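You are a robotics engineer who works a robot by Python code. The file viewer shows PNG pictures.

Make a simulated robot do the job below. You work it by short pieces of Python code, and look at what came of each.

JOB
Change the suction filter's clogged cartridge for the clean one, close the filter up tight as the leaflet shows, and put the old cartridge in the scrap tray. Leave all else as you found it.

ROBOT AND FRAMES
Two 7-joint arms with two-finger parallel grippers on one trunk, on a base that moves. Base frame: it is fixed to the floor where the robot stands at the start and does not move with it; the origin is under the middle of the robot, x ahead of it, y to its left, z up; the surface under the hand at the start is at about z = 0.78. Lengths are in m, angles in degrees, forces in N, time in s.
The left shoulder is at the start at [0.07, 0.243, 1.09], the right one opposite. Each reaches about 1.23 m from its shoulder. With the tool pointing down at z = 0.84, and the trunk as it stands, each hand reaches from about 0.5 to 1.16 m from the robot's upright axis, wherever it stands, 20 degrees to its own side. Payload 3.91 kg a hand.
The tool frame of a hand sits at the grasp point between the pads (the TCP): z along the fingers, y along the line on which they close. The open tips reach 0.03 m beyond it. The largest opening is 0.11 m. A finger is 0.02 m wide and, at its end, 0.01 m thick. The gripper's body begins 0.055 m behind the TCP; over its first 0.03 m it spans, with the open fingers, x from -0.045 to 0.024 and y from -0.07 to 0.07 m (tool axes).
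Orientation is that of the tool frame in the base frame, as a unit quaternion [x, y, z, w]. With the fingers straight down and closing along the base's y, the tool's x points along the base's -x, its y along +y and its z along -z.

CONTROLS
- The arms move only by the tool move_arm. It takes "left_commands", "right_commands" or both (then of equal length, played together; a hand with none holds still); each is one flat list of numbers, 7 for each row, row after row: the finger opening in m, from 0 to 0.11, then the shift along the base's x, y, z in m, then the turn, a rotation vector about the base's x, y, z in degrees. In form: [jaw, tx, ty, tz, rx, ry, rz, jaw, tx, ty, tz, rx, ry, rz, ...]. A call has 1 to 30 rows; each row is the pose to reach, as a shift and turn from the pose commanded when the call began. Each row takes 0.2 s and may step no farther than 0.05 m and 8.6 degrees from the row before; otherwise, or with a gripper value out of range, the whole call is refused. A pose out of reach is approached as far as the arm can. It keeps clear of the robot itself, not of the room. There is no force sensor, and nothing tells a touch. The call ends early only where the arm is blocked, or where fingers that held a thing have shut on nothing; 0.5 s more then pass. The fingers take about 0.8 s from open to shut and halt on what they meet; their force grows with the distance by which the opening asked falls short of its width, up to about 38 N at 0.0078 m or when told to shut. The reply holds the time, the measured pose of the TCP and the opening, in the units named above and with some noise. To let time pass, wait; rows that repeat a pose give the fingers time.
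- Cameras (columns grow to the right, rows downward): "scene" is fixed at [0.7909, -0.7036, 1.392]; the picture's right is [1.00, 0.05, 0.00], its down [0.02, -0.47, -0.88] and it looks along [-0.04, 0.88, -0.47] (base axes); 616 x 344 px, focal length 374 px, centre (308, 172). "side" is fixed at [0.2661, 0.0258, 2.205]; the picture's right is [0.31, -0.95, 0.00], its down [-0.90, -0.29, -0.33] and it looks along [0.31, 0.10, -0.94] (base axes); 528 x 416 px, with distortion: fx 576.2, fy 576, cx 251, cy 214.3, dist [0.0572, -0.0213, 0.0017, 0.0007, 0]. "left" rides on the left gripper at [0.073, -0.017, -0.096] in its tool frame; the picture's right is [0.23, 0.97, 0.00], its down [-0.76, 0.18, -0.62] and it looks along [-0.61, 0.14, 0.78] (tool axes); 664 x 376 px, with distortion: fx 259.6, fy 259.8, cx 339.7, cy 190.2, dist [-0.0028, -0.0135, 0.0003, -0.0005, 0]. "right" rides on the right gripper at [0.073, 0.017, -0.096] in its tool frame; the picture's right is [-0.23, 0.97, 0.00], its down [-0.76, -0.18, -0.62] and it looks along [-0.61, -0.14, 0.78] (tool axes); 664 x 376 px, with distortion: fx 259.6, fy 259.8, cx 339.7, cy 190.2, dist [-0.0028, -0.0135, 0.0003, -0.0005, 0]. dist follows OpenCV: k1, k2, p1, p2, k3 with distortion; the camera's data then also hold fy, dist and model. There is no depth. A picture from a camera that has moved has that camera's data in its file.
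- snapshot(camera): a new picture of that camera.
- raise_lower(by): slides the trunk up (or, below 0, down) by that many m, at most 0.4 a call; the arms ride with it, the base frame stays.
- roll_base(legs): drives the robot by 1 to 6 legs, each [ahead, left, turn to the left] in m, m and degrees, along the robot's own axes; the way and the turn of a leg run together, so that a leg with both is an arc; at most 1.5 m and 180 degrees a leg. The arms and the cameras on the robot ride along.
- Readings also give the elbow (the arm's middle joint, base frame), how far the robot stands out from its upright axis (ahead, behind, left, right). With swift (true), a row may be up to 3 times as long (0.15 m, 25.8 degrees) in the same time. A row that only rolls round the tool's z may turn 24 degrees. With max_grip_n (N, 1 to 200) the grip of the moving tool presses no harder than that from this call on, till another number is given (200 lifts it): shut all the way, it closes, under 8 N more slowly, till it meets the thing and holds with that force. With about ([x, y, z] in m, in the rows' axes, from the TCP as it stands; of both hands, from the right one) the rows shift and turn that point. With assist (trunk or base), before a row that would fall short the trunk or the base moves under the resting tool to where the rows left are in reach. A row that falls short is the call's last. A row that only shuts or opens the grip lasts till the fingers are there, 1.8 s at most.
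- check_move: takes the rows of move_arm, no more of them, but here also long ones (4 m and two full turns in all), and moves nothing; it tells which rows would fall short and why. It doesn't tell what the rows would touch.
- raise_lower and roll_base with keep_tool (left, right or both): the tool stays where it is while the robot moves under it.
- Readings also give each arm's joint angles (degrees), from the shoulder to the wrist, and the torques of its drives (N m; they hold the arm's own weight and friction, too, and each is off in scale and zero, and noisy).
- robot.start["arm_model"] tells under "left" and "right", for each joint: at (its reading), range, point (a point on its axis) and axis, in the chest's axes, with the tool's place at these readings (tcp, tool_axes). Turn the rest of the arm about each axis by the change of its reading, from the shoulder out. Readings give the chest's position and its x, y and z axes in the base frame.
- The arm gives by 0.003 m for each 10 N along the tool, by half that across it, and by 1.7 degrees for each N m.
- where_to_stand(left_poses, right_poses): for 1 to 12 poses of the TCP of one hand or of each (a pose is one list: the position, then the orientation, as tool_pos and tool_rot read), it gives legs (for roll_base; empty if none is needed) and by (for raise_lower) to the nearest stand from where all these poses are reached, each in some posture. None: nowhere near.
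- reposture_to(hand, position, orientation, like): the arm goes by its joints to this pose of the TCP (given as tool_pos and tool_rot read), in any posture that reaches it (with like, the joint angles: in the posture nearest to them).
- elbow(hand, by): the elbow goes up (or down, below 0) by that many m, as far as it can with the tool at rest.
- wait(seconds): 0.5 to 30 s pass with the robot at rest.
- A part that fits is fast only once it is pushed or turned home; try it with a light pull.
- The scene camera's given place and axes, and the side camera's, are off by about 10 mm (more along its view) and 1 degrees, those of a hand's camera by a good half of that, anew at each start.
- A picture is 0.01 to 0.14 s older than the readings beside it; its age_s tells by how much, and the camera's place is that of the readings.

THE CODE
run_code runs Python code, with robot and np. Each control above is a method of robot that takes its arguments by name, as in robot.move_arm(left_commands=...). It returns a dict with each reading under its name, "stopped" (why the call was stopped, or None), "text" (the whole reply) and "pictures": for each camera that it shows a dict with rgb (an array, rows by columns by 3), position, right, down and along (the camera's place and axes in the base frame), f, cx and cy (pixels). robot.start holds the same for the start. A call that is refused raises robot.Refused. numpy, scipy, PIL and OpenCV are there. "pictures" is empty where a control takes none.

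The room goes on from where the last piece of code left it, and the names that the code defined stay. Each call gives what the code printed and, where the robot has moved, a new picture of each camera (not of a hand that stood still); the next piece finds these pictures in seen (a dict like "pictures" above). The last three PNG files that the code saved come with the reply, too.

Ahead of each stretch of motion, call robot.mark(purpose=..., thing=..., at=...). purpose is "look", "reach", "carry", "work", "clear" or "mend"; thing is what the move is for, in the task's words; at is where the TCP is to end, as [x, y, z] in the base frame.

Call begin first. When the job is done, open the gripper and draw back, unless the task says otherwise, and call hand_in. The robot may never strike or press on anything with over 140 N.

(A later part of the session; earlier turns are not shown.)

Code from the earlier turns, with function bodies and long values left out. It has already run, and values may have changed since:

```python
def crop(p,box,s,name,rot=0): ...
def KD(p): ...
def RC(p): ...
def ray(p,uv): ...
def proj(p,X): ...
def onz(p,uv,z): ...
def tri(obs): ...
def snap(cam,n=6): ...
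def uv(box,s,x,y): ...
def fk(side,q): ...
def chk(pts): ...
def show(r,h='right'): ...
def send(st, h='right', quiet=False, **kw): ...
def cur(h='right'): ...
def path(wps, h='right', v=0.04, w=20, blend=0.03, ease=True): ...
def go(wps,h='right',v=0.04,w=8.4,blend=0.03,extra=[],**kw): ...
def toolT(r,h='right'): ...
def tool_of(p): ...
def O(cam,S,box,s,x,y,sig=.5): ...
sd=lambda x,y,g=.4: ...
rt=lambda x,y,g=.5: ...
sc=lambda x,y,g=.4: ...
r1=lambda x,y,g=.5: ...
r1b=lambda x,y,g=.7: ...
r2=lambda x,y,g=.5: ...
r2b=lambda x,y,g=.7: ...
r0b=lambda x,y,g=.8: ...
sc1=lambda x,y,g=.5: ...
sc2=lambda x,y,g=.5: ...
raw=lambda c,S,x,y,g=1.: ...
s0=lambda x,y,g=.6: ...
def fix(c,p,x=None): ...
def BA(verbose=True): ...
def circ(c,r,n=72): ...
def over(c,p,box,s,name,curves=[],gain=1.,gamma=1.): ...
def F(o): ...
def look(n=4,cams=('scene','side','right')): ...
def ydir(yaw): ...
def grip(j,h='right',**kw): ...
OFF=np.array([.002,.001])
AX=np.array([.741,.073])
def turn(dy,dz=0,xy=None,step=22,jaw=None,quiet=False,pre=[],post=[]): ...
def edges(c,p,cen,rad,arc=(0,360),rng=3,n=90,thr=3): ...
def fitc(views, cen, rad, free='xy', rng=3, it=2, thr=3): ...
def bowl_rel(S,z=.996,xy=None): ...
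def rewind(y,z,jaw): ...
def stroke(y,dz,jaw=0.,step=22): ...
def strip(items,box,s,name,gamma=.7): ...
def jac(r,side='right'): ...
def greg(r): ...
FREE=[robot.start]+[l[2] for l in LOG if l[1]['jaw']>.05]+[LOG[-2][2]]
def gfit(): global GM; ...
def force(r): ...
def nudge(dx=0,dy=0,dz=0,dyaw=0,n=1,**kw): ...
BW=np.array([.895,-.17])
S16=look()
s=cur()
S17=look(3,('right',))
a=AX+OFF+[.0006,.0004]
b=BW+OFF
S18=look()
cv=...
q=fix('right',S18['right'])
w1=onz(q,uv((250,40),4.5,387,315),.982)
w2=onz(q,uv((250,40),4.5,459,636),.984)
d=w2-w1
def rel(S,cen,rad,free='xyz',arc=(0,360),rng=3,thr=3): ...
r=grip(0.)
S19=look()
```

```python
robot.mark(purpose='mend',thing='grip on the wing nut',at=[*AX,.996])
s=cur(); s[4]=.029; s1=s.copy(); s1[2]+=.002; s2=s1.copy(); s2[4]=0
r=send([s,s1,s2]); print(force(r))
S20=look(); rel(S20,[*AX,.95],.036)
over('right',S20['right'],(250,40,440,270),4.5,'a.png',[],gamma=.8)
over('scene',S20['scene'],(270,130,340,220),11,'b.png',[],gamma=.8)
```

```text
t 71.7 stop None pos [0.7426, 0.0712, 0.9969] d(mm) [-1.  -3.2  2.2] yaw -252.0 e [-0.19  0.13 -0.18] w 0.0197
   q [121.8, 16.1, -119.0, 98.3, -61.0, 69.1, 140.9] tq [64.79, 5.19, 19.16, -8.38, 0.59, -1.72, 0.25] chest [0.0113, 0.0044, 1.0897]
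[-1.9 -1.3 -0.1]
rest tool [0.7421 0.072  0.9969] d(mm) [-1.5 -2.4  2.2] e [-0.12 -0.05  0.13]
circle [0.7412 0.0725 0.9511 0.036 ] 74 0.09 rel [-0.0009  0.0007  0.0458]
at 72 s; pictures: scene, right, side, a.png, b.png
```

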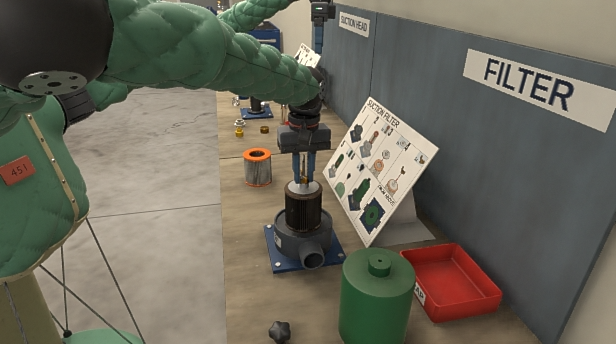

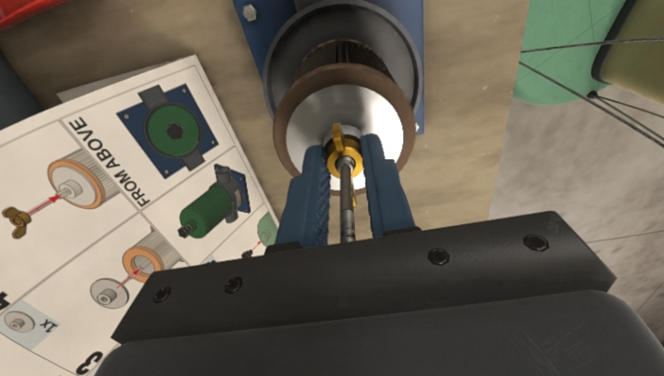

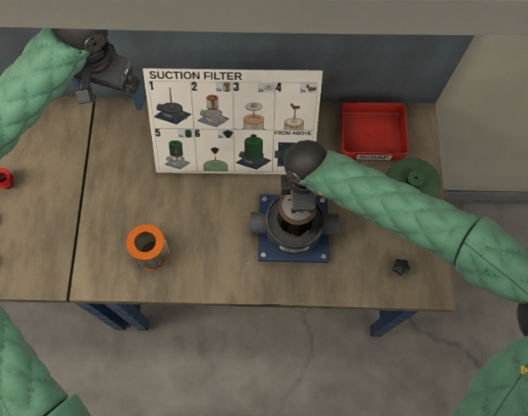

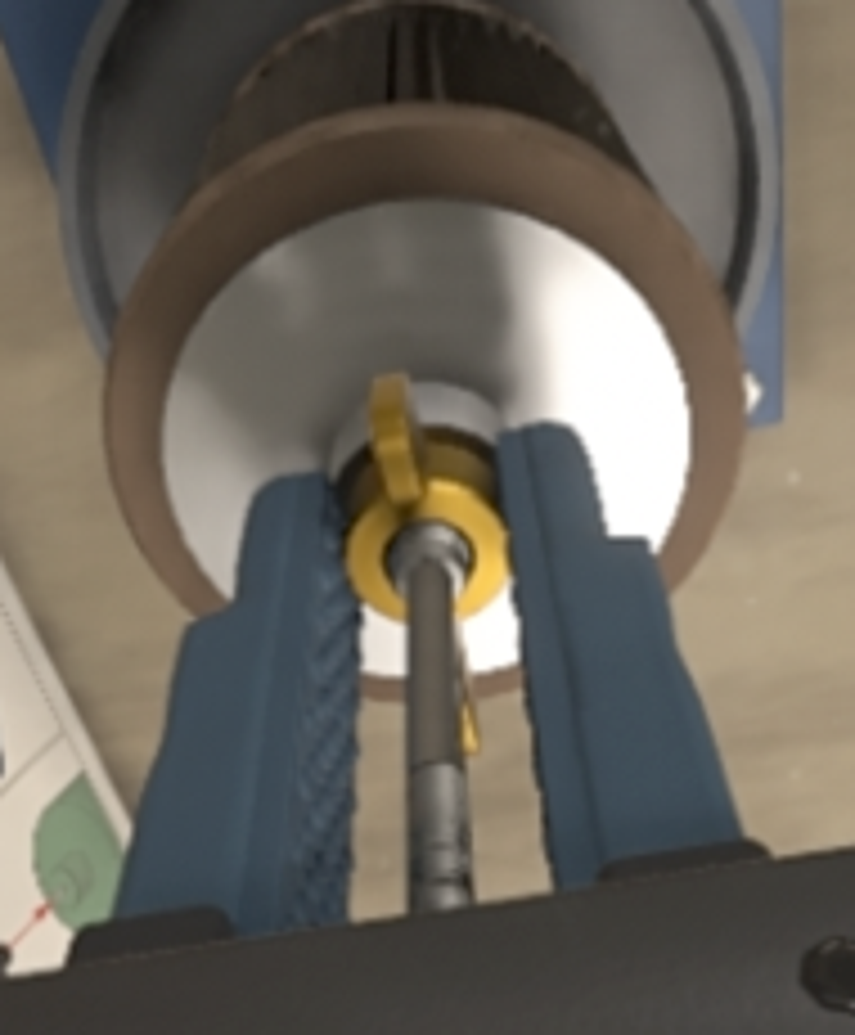

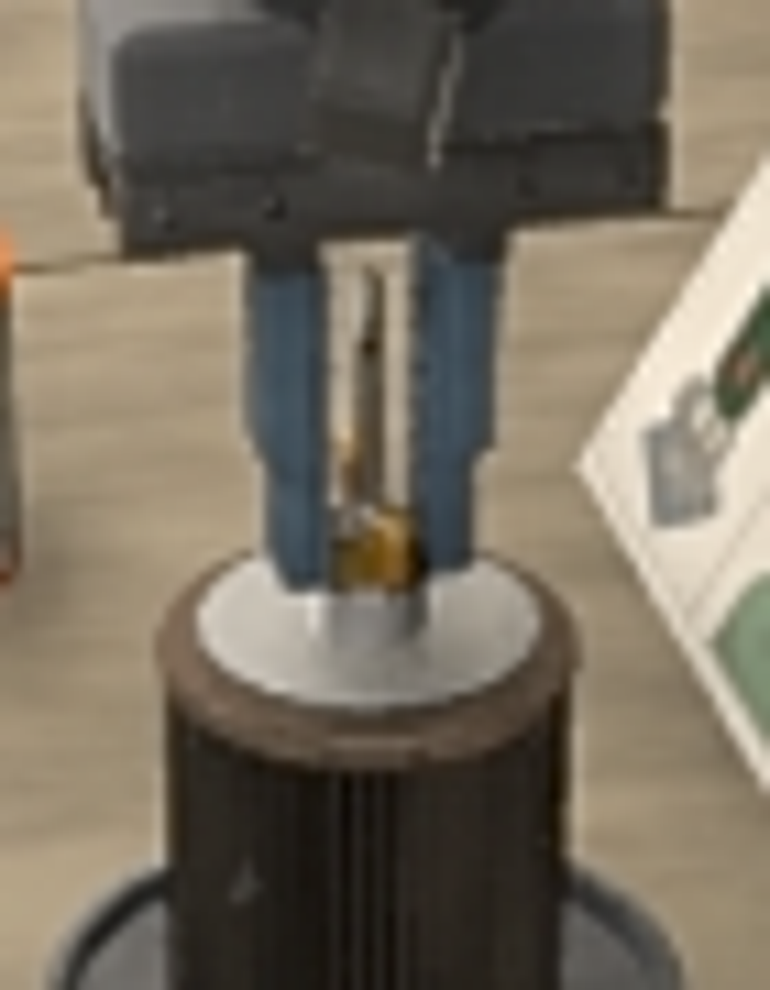

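```python
NUT_CMD=cur()
robot.mark(purpose='work',thing='unscrew the wing nut',at=[*AX,.998])
s=cur(); s[3]+=5; s2=s.copy(); s2[3]+=8; s2[:2]=AX+OFF+[.0002,.0006]
r=turn(60-s2[3],.0025,pre=[s,s2]); print(force(r)); print([l for l in r['text'].split('\n') if 'allow' in l])
S21=look(); rel(S21,[*AX,.95],.036)
strip([S20['right'],S21['right']],(270,60,420,250),4.5,'a.png')
print(robot.check_move(right_commands=[x for i in range(1,18) for x in [.04,0,0,0,0,0,-21.*i]])['text'])
```

```text
t 75.5 stop None pos [0.7416, 0.0725, 0.9979] d(mm) [-1.6 -2.1  0.7] yaw 60.0 e [ 0.06 -0.1   0.1 ] w 0.0185
   q [100.2, 21.8, -91.2, 98.4, -80.8, 90.7, -163.4] tq [71.03, 4.02, 25.62, 0.07, 0.79, -0.81, 0.13] chest [0.012, 0.0046, 1.0879]
[-7.3 -4.8  4.2]
["right joints allow a turn about the tool's z of: [360.0, 0.0]"]
rest tool [0.7406 0.0734 0.9976] d(mm) [-2.6 -1.2  0.4] e [ 0.03 -0.17  0.17]
circle [0.7401 0.0736 0.9501 0.036 ] 73 0.09 rel [0.0001 0.0007 0.0475]
every row is in reach
at 76 s; pictures: scene, right, side, a.png
```

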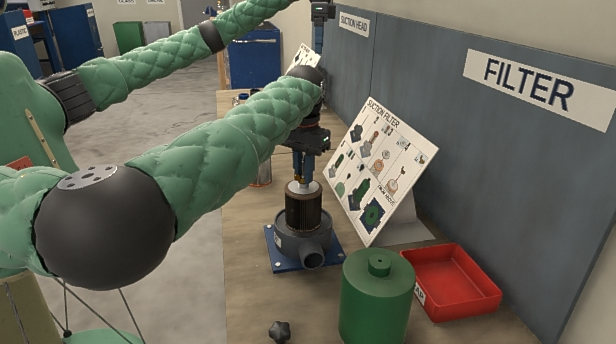

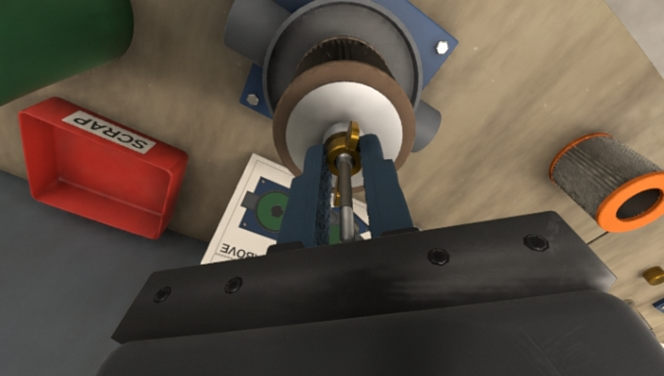

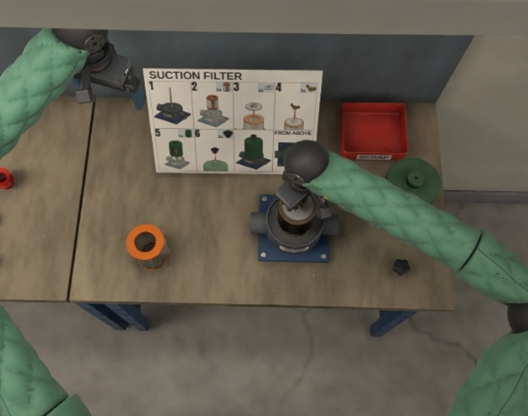

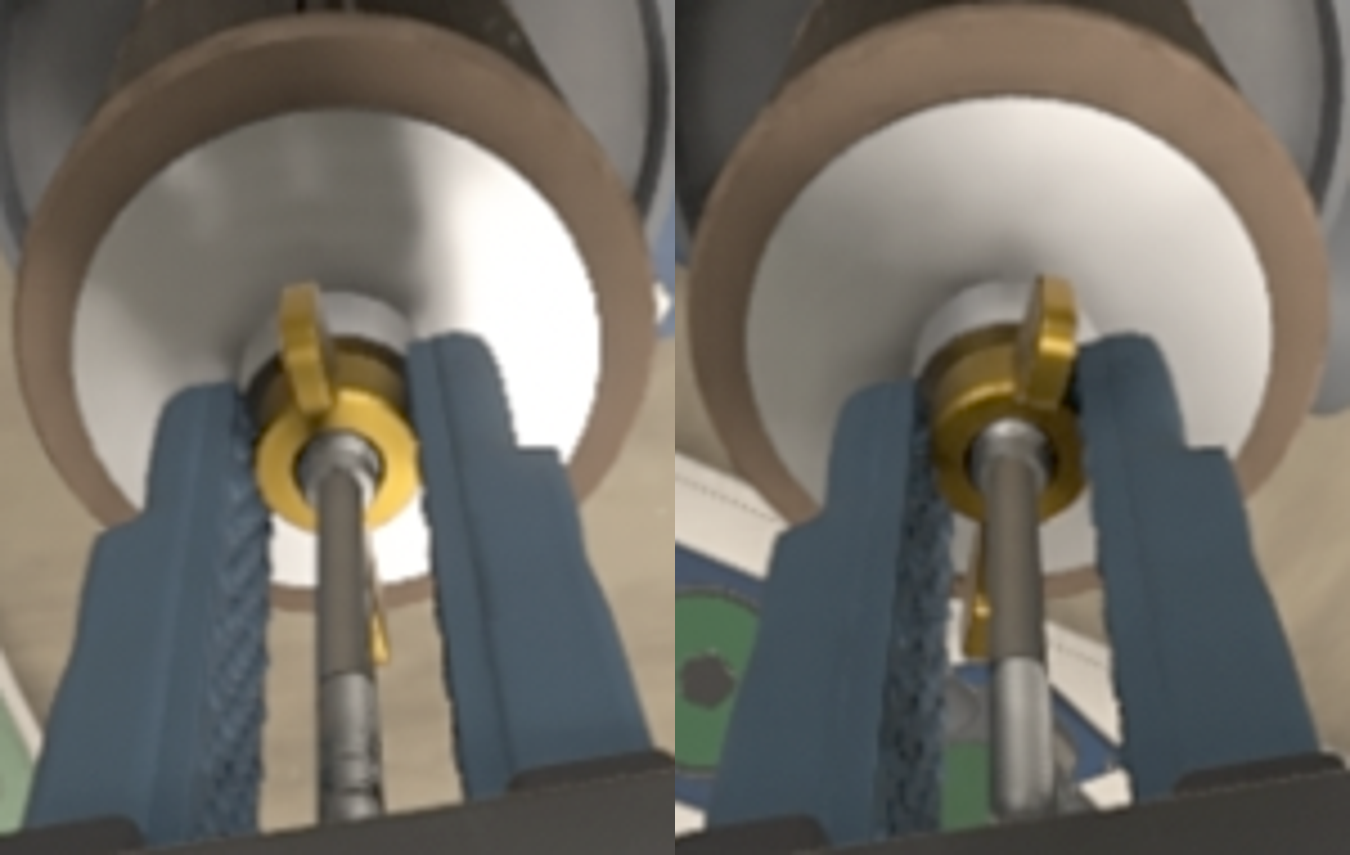

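```python
def rewind(y,z,jaw,xy=None):
    s=cur(); s[4]=jaw; pre=[s]
    if xy is not None:
        s1=s.copy(); s1[:2]=xy; s1[3]+=np.sign(y-s[3])*6; pre.append(s1); s=s1
    return turn(y-s[3],z-s[2],pre=pre,step=23.5)
r=rewind(-297,.9952,.064,xy=AX+[.0026,.0016]); FREE.append(r); gfit()
Sx=look(2,('right',)); rel(Sx,[*AX,.95],.036)
if not r['stopped']:
    r=stroke(58,.004); print(force(r))
S22=look(); rel(S22,[*AX,.95],.036)
strip([Sx['right'],S22['right']],(270,60,420,250),4.5,'a.png')
```

```text
t 80.8 stop None pos [0.7409, 0.0731, 0.998] d(mm) [-2.7 -1.5  2.8] yaw -297.0 e [-0.1  -0.06  0.09] w 0.0637
   q [135.3, 5.8, -137.3, 98.4, -40.4, 55.0, 173.0] tq [59.31, 10.76, 12.29, -14.48, 0.59, -1.49, 0.11] chest [0.0109, 0.0047, 1.0896]
rest tool [0.7403 0.0756 0.9986] d(mm) [-3.3  1.   3.4] e [-0.06 -0.14  0.33]
circle [0.7411 0.0748 0.9514 0.036 ] 86 0.07 rel [ 0.0003 -0.001   0.0472]
t 85.5 stop None pos [0.7412, 0.0733, 0.9998] d(mm) [-2.4 -1.3  0.6] yaw 58.0 e [-0.14 -0.21  0.15] w 0.0185
   q [103.6, 21.4, -95.3, 98.3, -78.3, 87.7, -162.0] tq [70.05, 0.22, 25.58, 1.33, 1.38, -1.29, 0.1] chest [0.0104, 0.003, 1.0885]
[-11.3  -0.7   3.4]
rest tool [0.7436 0.0748 0.9991] d(mm) [-0.   0.2 -0.1] e [-0.15 -0.23  0.19]
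circle [0.7425 0.0741 0.9501 0.036 ] 72 0.07 rel [0.0011 0.0008 0.049 ]
at 86 s; pictures: scene, side, a.png
```

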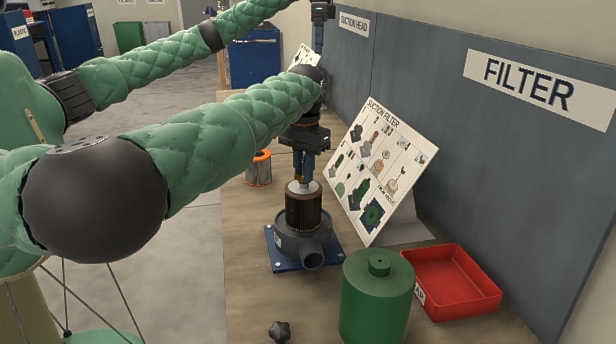

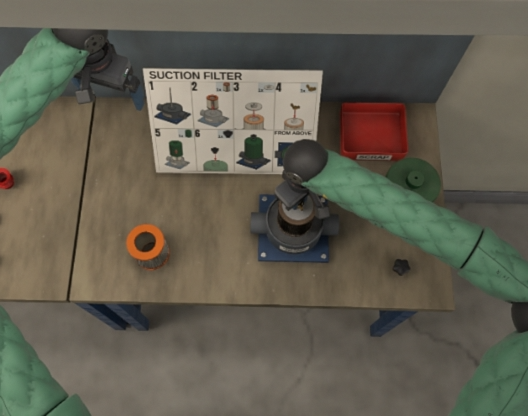

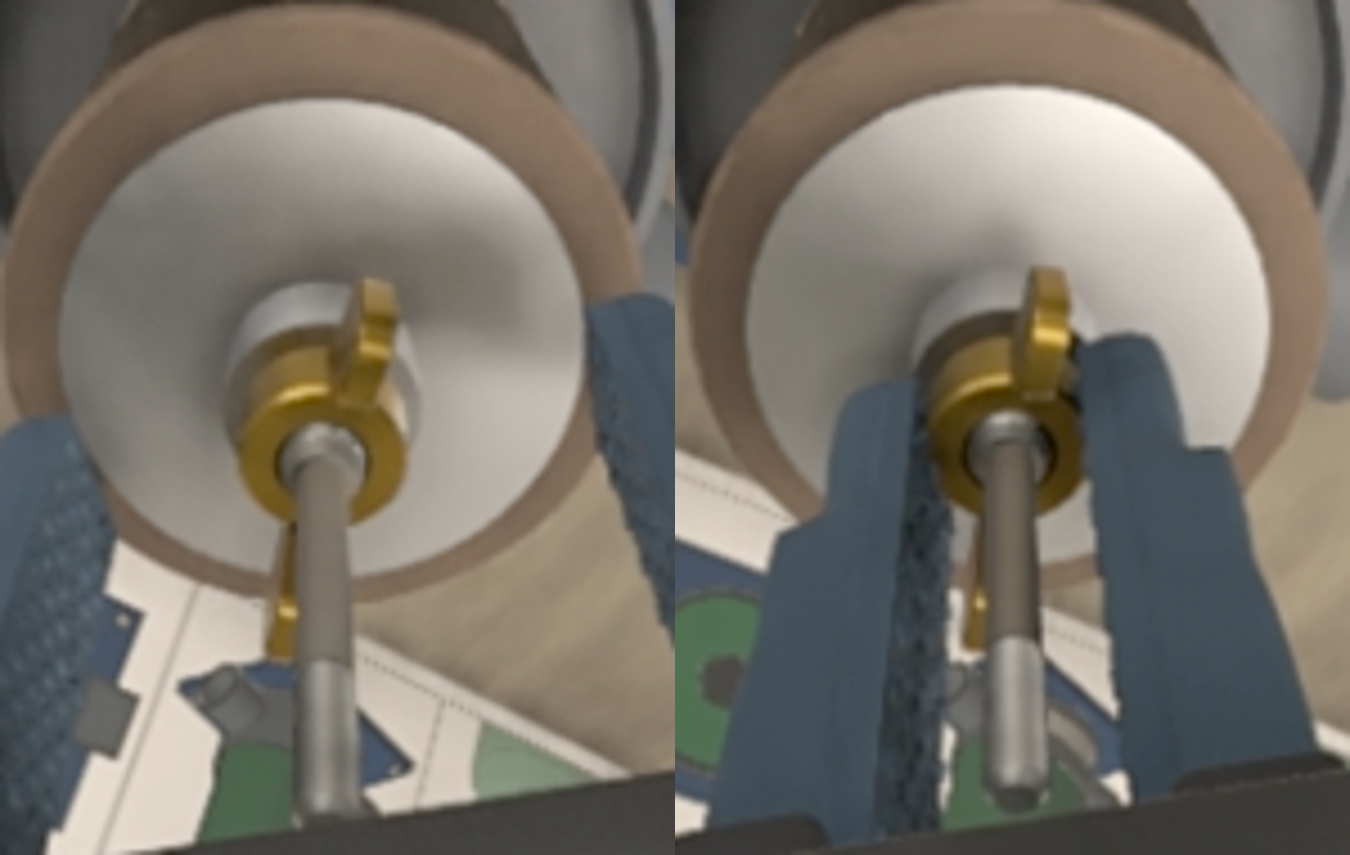

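```python
r=nudge(dz=.0025)
Sx=look(2,('right',)); v,x=rel(Sx,[*AX,.95],.036)
if x[2]<.0503:
    r=rewind(-296,.9957,.064); FREE.append(r); gfit()
    Sx=look(2,('right',)); rel(Sx,[*AX,.95],.036)
    if not r['stopped']:
        r=stroke(58,.0052); print(force(r))
    S23=look(); rel(S23,[*AX,.95],.036)
    strip([Sx['right'],S23['right']],(270,60,420,250),4.5,'a.png')
```

```text
t 86.0 stop None pos [0.7412, 0.0733, 0.9998] d(mm) [-2.4 -1.3 -1.9] yaw 58.0 e [-0.2  -0.11  0.15] w 0.0185
   q [103.6, 21.4, -95.3, 98.3, -78.2, 87.7, -162.0] tq [76.45, 2.45, 30.54, 0.41, 1.44, -1.34, 0.21] chest [0.0109, 0.003, 1.0884]
F [-12.4  -3.5  13.4]
rest tool [0.7436 0.0748 0.999 ] d(mm) [-0.   0.2 -2.7] e [-0.18 -0.21  0.21]
circle [0.7425 0.0741 0.95   0.036 ] 74 0.07 rel [0.0011 0.0008 0.049 ]
t 90.6 stop None pos [0.7406, 0.0734, 0.9964] d(mm) [-3.  -1.2  0.7] yaw -296.0 e [-0.16  0.04 -0.15] w 0.0635
   q [134.7, 6.2, -136.5, 98.3, -41.6, 55.5, 173.1] tq [60.22, 9.34, 12.48, -14.0, 0.57, -1.21, -0.04] chest [0.0108, 0.0033, 1.0897]
rest tool [0.7406 0.0759 0.9968] d(mm) [-3.   1.3  1.1] e [-0.18 -0.1  -0.11]
circle [0.7406 0.0751 0.9497 0.036 ] 87 0.07 rel [ 0.0007 -0.0002  0.0471]
t 95.5 stop None pos [0.7424, 0.0728, 0.9982] d(mm) [-1.2 -1.8 -2.7] yaw 58.0 e [-0.2  -0.11 -0.26] w 0.0185
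   q [103.1, 21.5, -94.7, 98.3, -78.7, 88.2, -161.5] tq [73.72, 1.92, 28.77, -0.69, 1.38, -1.19, 0.15] chest [0.0135, 0.0034, 1.088]
[-8.2 -1.3  9.1]
rest tool [0.7429 0.0737 0.999 ] d(mm) [-0.7 -0.9 -1.9] e [-0.22 -0.19 -0.13]
circle [0.7418 0.0729 0.95   0.036 ] 73 0.07 rel [0.0012 0.0008 0.0489]
at 96 s; pictures: scene, side, a.png
```

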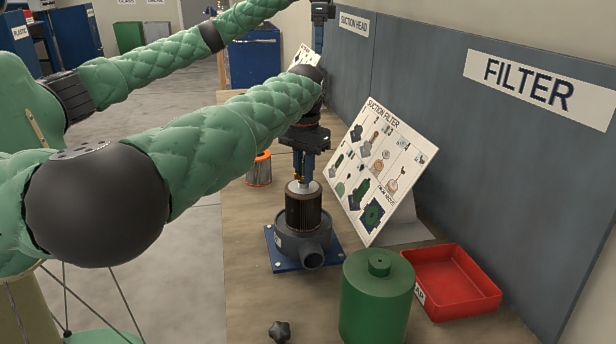

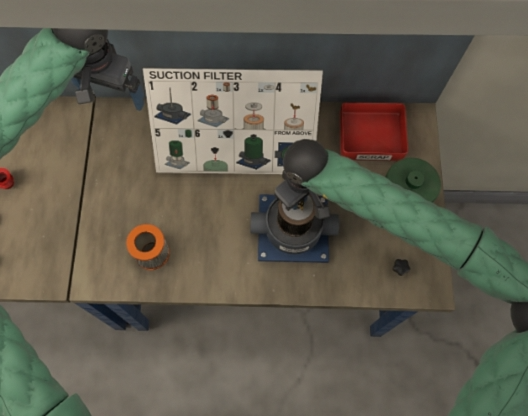

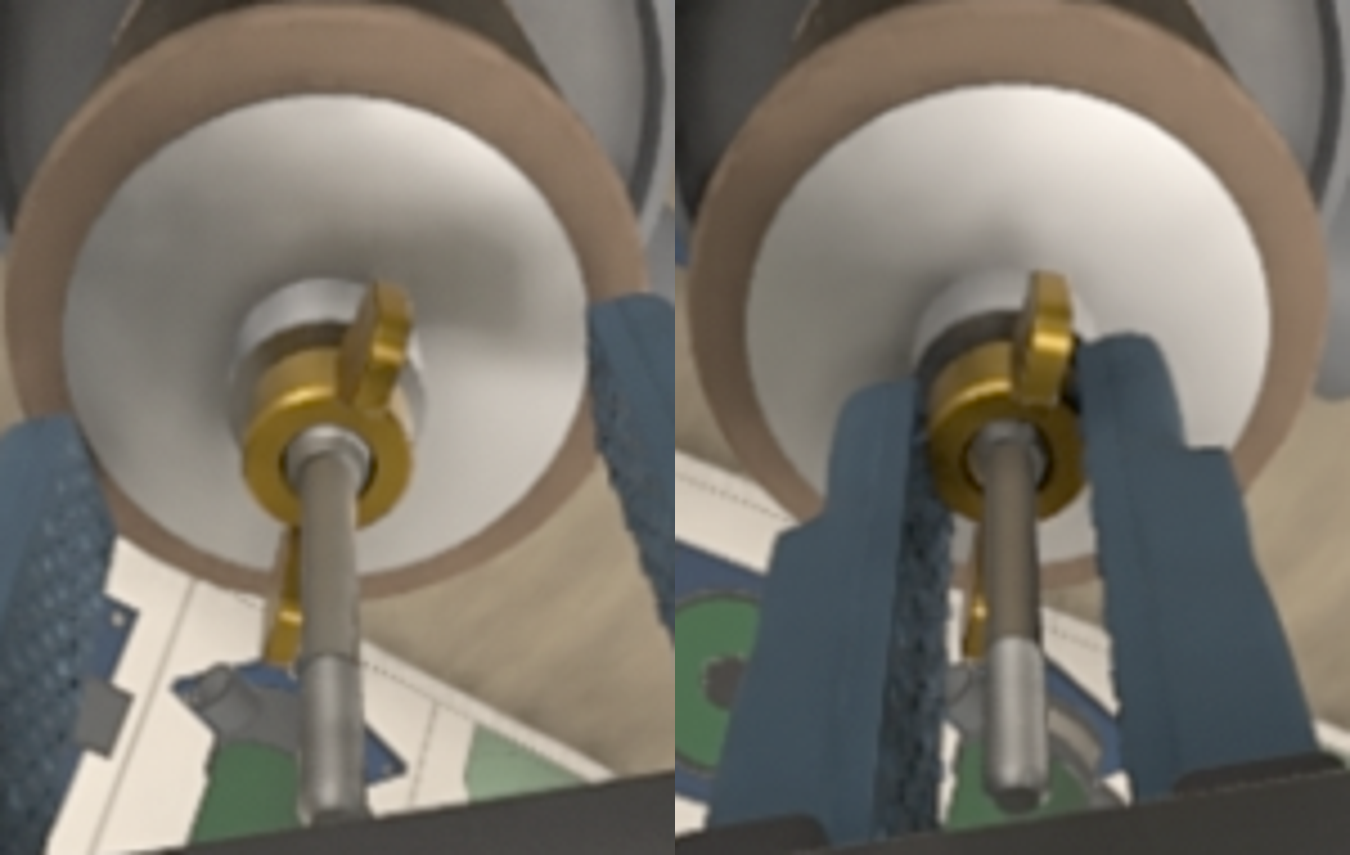

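```python
r=rewind(-295,.997,.064,xy=AX+[.0019,.0007]); FREE.append(r); gfit()
Sx=look(2,('right',)); rel(Sx,[*AX,.95],.036)
if not r['stopped']:
    r=stroke(58,.0055); print(force(r))
S24=look(); rel(S24,[*AX,.95],.036)
strip([Sx['right'],S24['right']],(270,60,420,250),4.5,'a.png')
```

```text
t 100.7 stop None pos [0.7411, 0.0715, 0.9982] d(mm) [-1.8 -2.2  1.2] yaw -295.0 e [-0.16  0.04 -0.16] w 0.0643
   q [134.0, 7.3, -135.4, 98.4, -43.0, 56.7, 172.9] tq [60.1, 9.29, 13.13, -13.67, 0.52, -1.6, 0.11] chest [0.0098, 0.0027, 1.0893]
rest tool [0.7403 0.073  0.9975] d(mm) [-2.6 -0.7  0.5] e [-0.16  0.07 -0.07]
circle [0.741  0.0745 0.9494 0.036 ] 87 0.1 rel [-0.0018 -0.      0.048 ]
t 105.6 stop None pos [0.7415, 0.0719, 1.005] d(mm) [-1.4 -1.8  2.5] yaw 58.0 e [0.04 0.16 0.31] w 0.0187
   q [103.2, 21.7, -94.2, 98.2, -78.2, 88.6, -162.4] tq [68.13, 2.95, 22.6, -3.18, 0.54, -1.56, 0.11] chest [0.012, 0.0025, 1.0883]
[-0.8 -1.  -1. ]
rest tool [0.7411 0.0731 1.0041] d(mm) [-1.8 -0.6  1.6] e [0.03 0.03 0.35]
circle [0.7409 0.0747 0.9499 0.036 ] 73 0.08 rel [-0.0013  0.0009  0.0542]
at 106 s; pictures: scene, right, side, a.png
```

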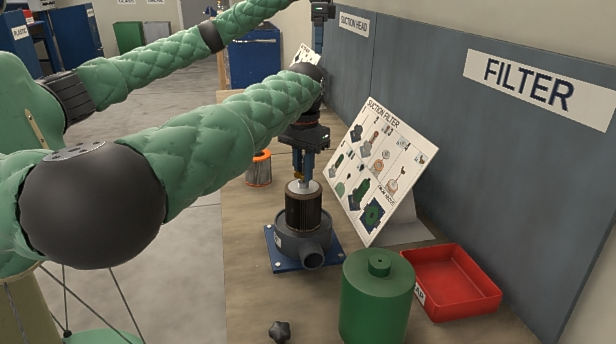

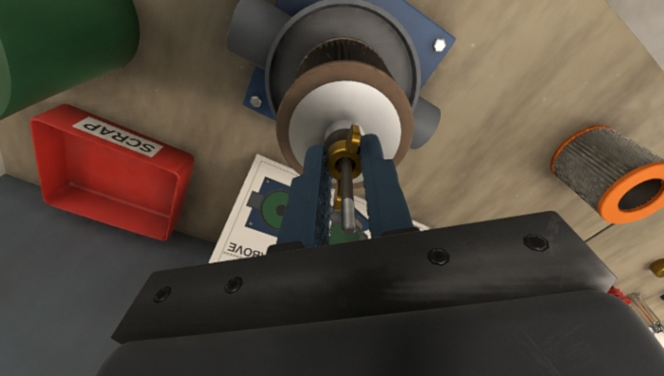

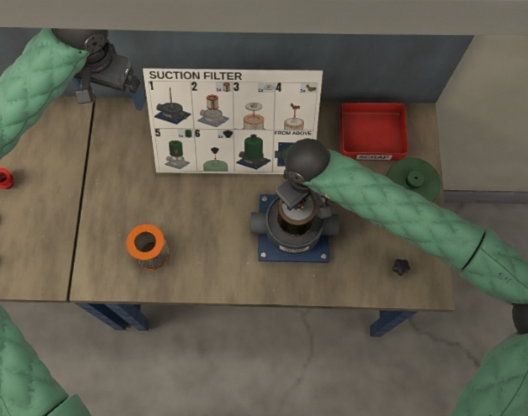

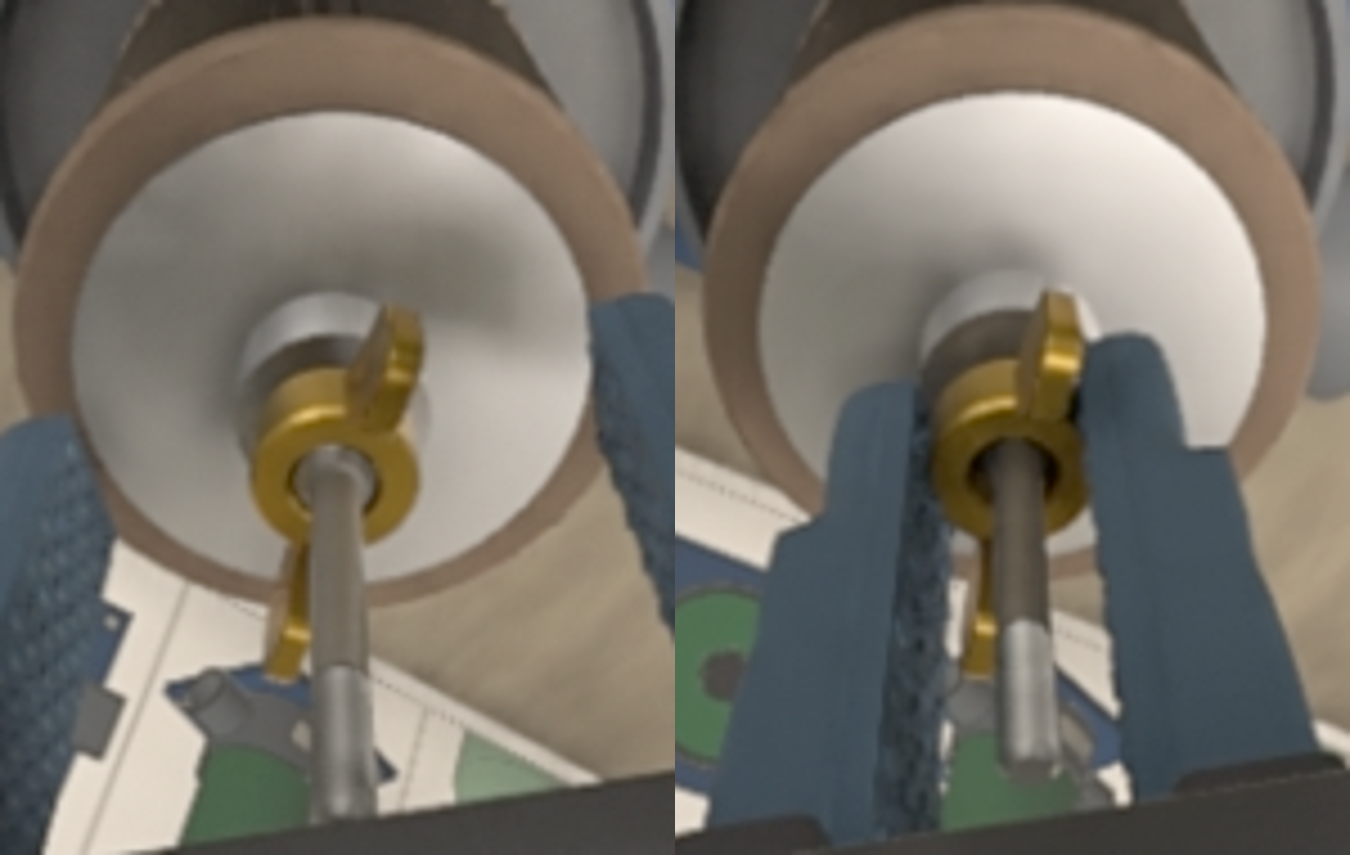

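```python
FREE.append(r); gfit()
NT=np.array([.66,-.12]); a=cur()[:2]; b=NT+OFF
robot.mark(purpose='carry',thing='wing nut to the bench',at=[*NT,.808])
r=go([(*a,1.02,58,0,.012),(*a,1.115,58,0,.025),(.69,-.06,1.06,32,0),(*b,.90,10,0),(*b,.825,10,0,.03),(*b,.8062,10,0,.008)],blend=.035); print(force(r))
S25=look()
strip([S24['right'],S25['right']],(270,60,420,250),4.5,'a.png')
over('scene',S25['scene'],(270,130,340,220),11,'b.png',[],gamma=.8)
```

```text
t 109.6 stop None pos [0.66, -0.1218, 0.8104] d(mm) [-2.  -2.8  4.2] yaw 10.0 e [-0.23 -0.02  0.21] w 0.0187
   q [96.0, 42.6, -106.7, 118.3, -92.6, 76.8, -114.9] tq [51.71, 0.28, 18.0, 2.96, 0.42, -1.96, 0.09] chest [0.0098, 0.0017, 1.087]
[-3.   0.  -9.1]
rest tool [ 0.6601 -0.12    0.8101] d(mm) [-1.9 -1.   3.9] e [-0.21  0.03  0.42]
at 110 s; pictures: scene, right, side, a.png, b.png
```

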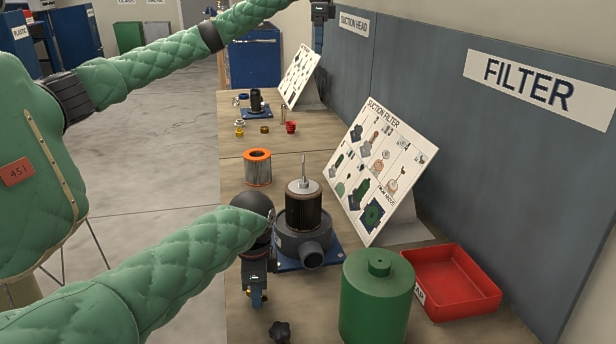

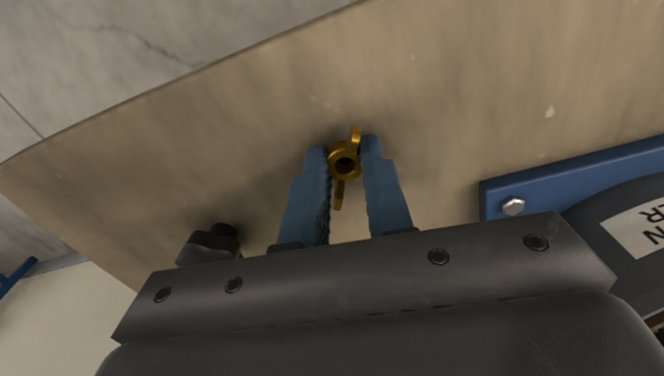

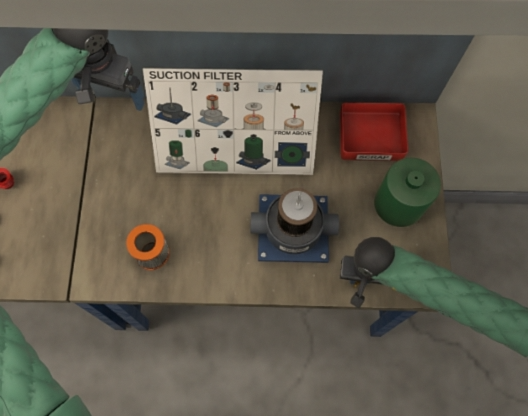

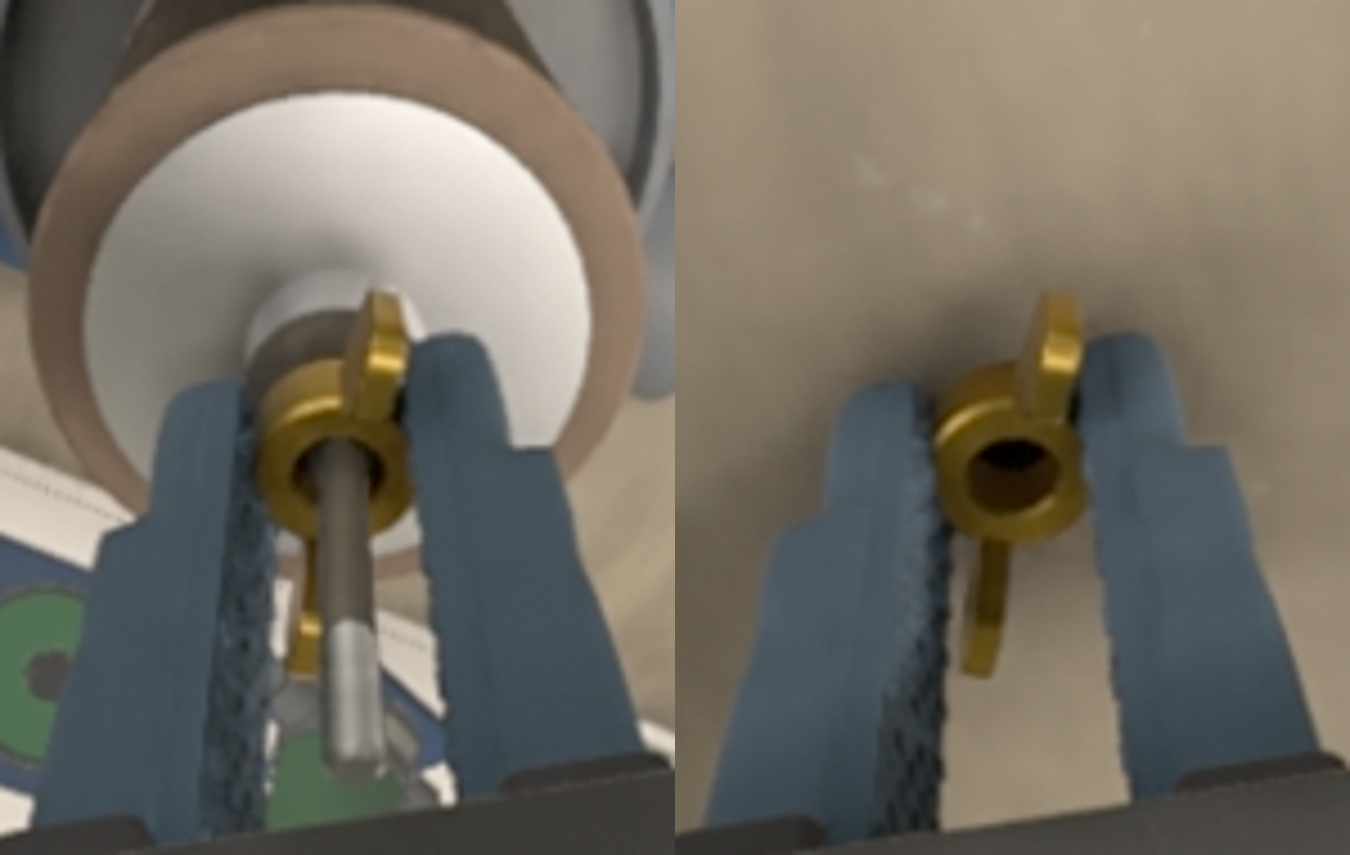

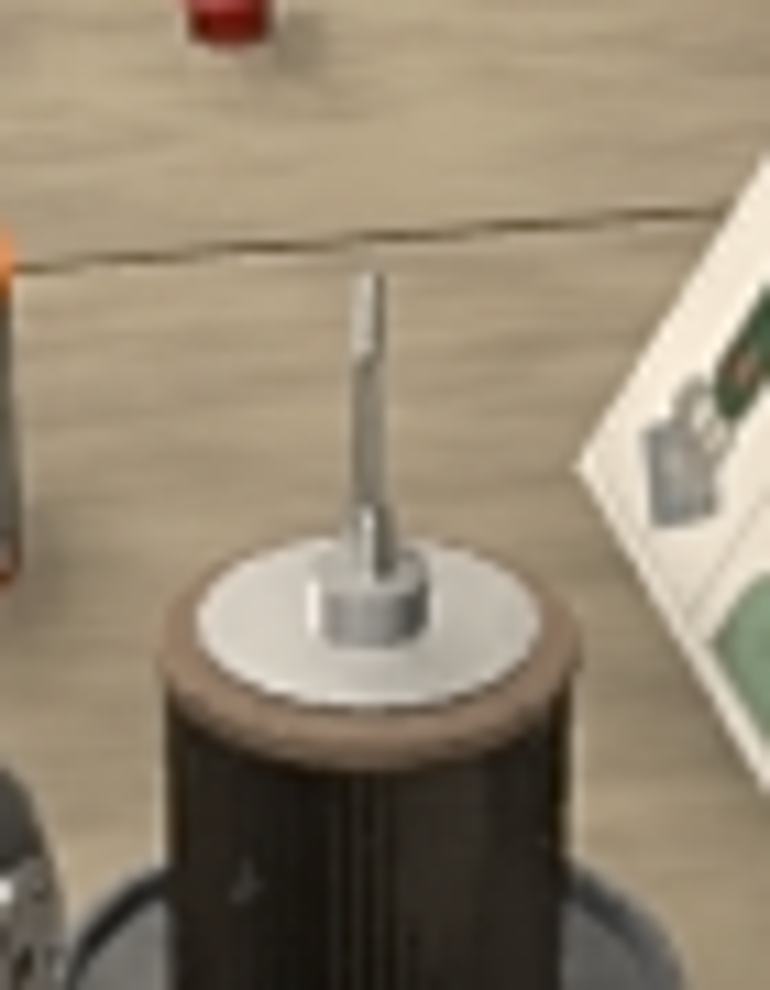

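```python
robot.mark(purpose='clear',thing='wing nut',at=[*NT,.87])
s=cur(); s[2]=.8088; s[4]=.021; s2=s.copy(); s2[4]=.042; s2[2]+=.0006
r=send([s,s2]); print(force(r)); FREE.append(r); gfit(); NUT_T=cur()
S26=look(3,('right',))
robot.mark(purpose='reach',thing='cover plate',at=[*AX,.986])
a=AX+[.0026,.0013]; b=cur()[:2]
r=go([(*b,.89,10,.042,.03),(.68,-.08,1.09,-30,.042),(*a,1.095,-68,.042),(*a,1.01,-75,.042,.03),(*a,.9845,-75,.042,.012)],blend=.03); print(force(r))
S27=look(); rel(S27,[*AX,.95],.036)
strip([S26['right'],S27['right']],(270,60,420,250),4.5,'a.png')
over('scene',S27['scene'],(270,130,340,220),11,'b.png',[],gamma=.8)
```

```text
t 110.3 stop None pos [0.66, -0.1221, 0.8109] d(mm) [-2.  -3.1  1.5] yaw 10.0 e [-0.23 -0.02 -0.02] w 0.0417
   q [96.0, 42.7, -106.6, 118.3, -92.5, 76.8, -114.7] tq [58.57, 0.36, 22.49, 3.9, 0.46, -1.52, 0.26] chest [0.0102, 0.0017, 1.0868]
[-5.1 -0.9  2.7]
rest tool [ 0.6578 -0.1203  0.8107] d(mm) [-4.2 -1.3  1.3] e [-0.17  0.02 -0.  ]
t 114.4 stop None pos [0.7425, 0.073, 0.986] d(mm) [-1.1 -1.3  1.5] yaw -75.0 e [-0.18  0.14  0.11] w 0.0417
   q [110.1, 20.2, -105.0, 98.4, -72.7, 80.0, -31.0] tq [66.91, 3.96, 22.54, -4.86, 0.44, -1.69, 0.28] chest [0.0112, 0.0029, 1.0892]
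[-1.6 -1.8 -0.2]
rest tool [0.742  0.0722 0.9863] d(mm) [-1.6 -2.1  1.8] e [-0.35  0.32  0.16]
circle [0.7424 0.0721 0.9505 0.036 ] 77 0.1 rel [-0.0001  0.0006  0.0359]
at 114 s; pictures: scene, right, side, a.png, b.png
```

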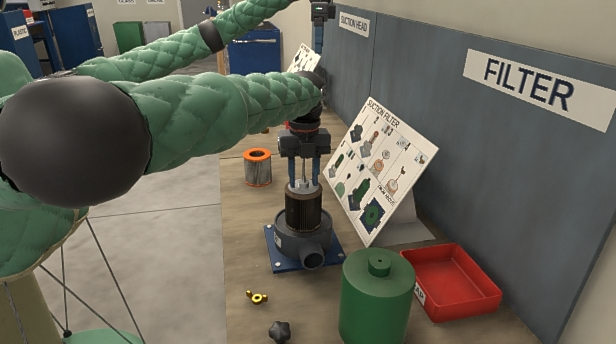

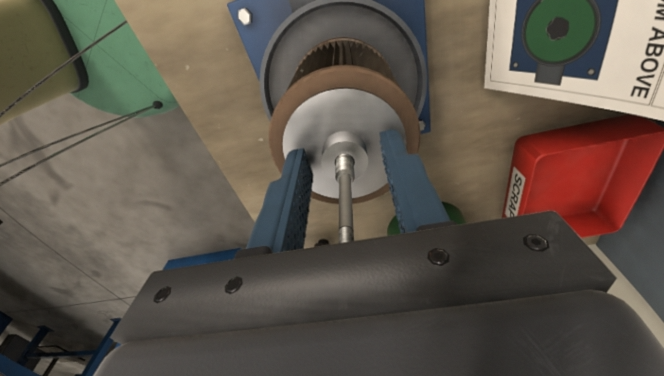

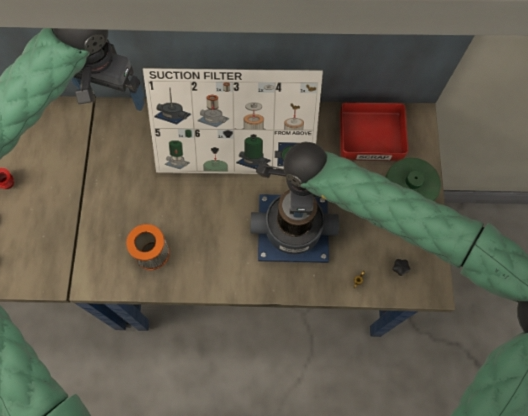

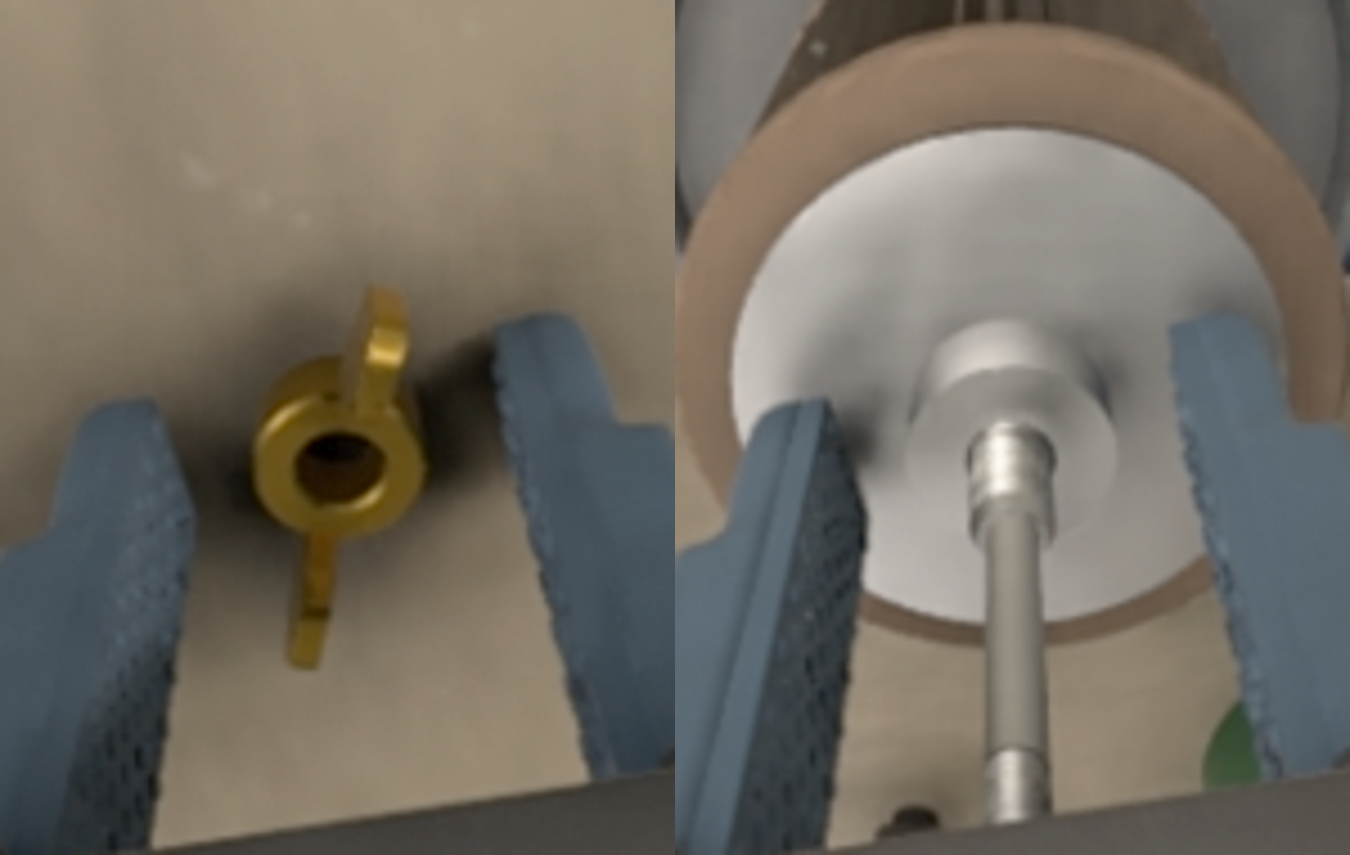

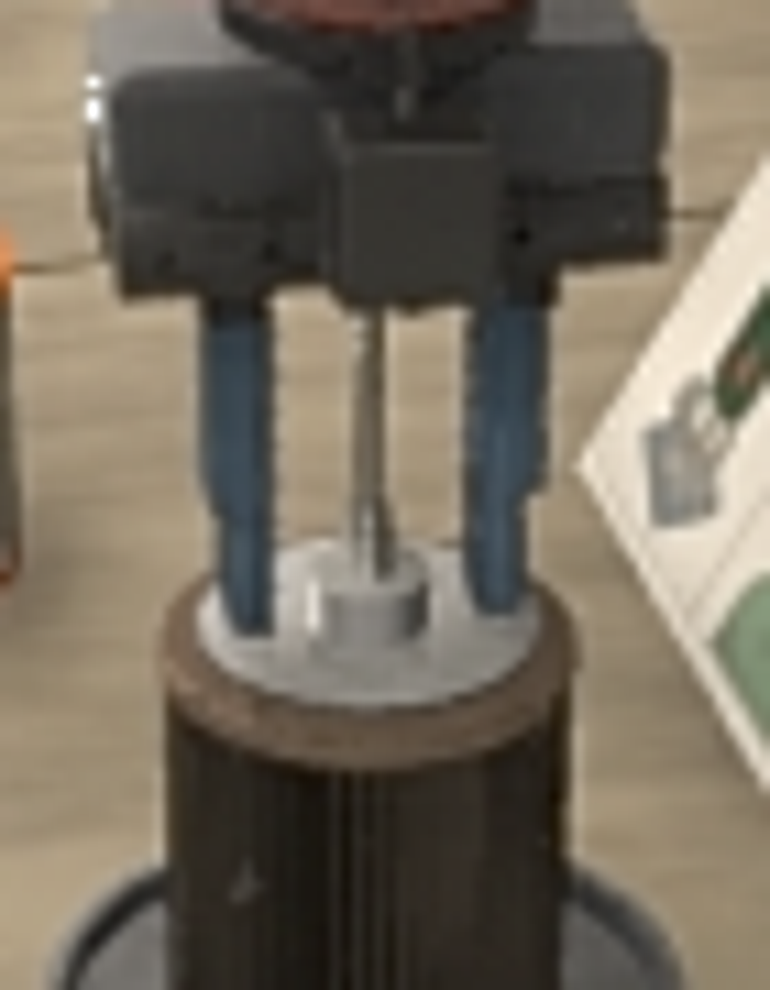

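```python
FREE.append(r); gfit()
r=grip(0.); PL_CMD=cur(); S28=look(3,('right',)); rel(S28,[*AX,.95],.036)
PL=np.array([.64,.25]); a=cur()[:2]
robot.mark(purpose='carry',thing='cover plate to the bench',at=[*PL,.82])
r=go([(*a,1.02,-75,0,.01),(*a,1.105,-75,0,.025)]); print(force(r))
S29=look(); rel(S29,[*AX,1.0705],.036)
strip([S28['right'],S29['right']],(270,60,420,250),4.5,'a.png')
over('scene',S29['scene'],(270,115,340,220),10,'b.png',[circ([*AX,1.0705],.036),circ([*AX,1.066],.036)],gamma=.8)
```

```text
t 115.3 stop None pos [0.7427, 0.0728, 0.9865] d(mm) [-0.9 -1.5  2. ] yaw -75.0 e [0.16 0.02 0.21] w 0.025
   q [110.0, 20.4, -104.9, 98.5, -72.8, 79.6, -31.0] tq [65.18, 2.87, 21.46, -4.96, 0.52, -1.5, 0.17] chest [0.0111, 0.0029, 1.0892]
rest tool [0.7412 0.0736 0.9853] d(mm) [-2.4 -0.7  0.8] e [0.05 0.12 0.23]
circle [0.7418 0.0739 0.9493 0.036 ] 76 0.11 rel [0.0001 0.0007 0.036 ]
t 117.2 stop None pos [0.7412, 0.0706, 1.1064] d(mm) [-2.4 -3.7  1.4] yaw -75.0 e [0.16 0.02 0.21] w 0.025
   q [116.4, 20.3, -100.7, 94.9, -66.1, 86.6, -33.5] tq [65.73, 3.3, 21.92, -8.03, 0.57, -1.63, 0.2] chest [0.0103, 0.0037, 1.0886]
[0.5 0.4 0.2]
rest tool [0.7411 0.0727 1.1058] d(mm) [-2.5 -1.6  0.8] e [0.07 0.   0.23]
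circle [0.7418 0.0732 1.0699 0.036 ] 78 0.19 rel [0.0002 0.0008 0.0359]
at 117 s; pictures: scene, right, side, a.png, b.png
```

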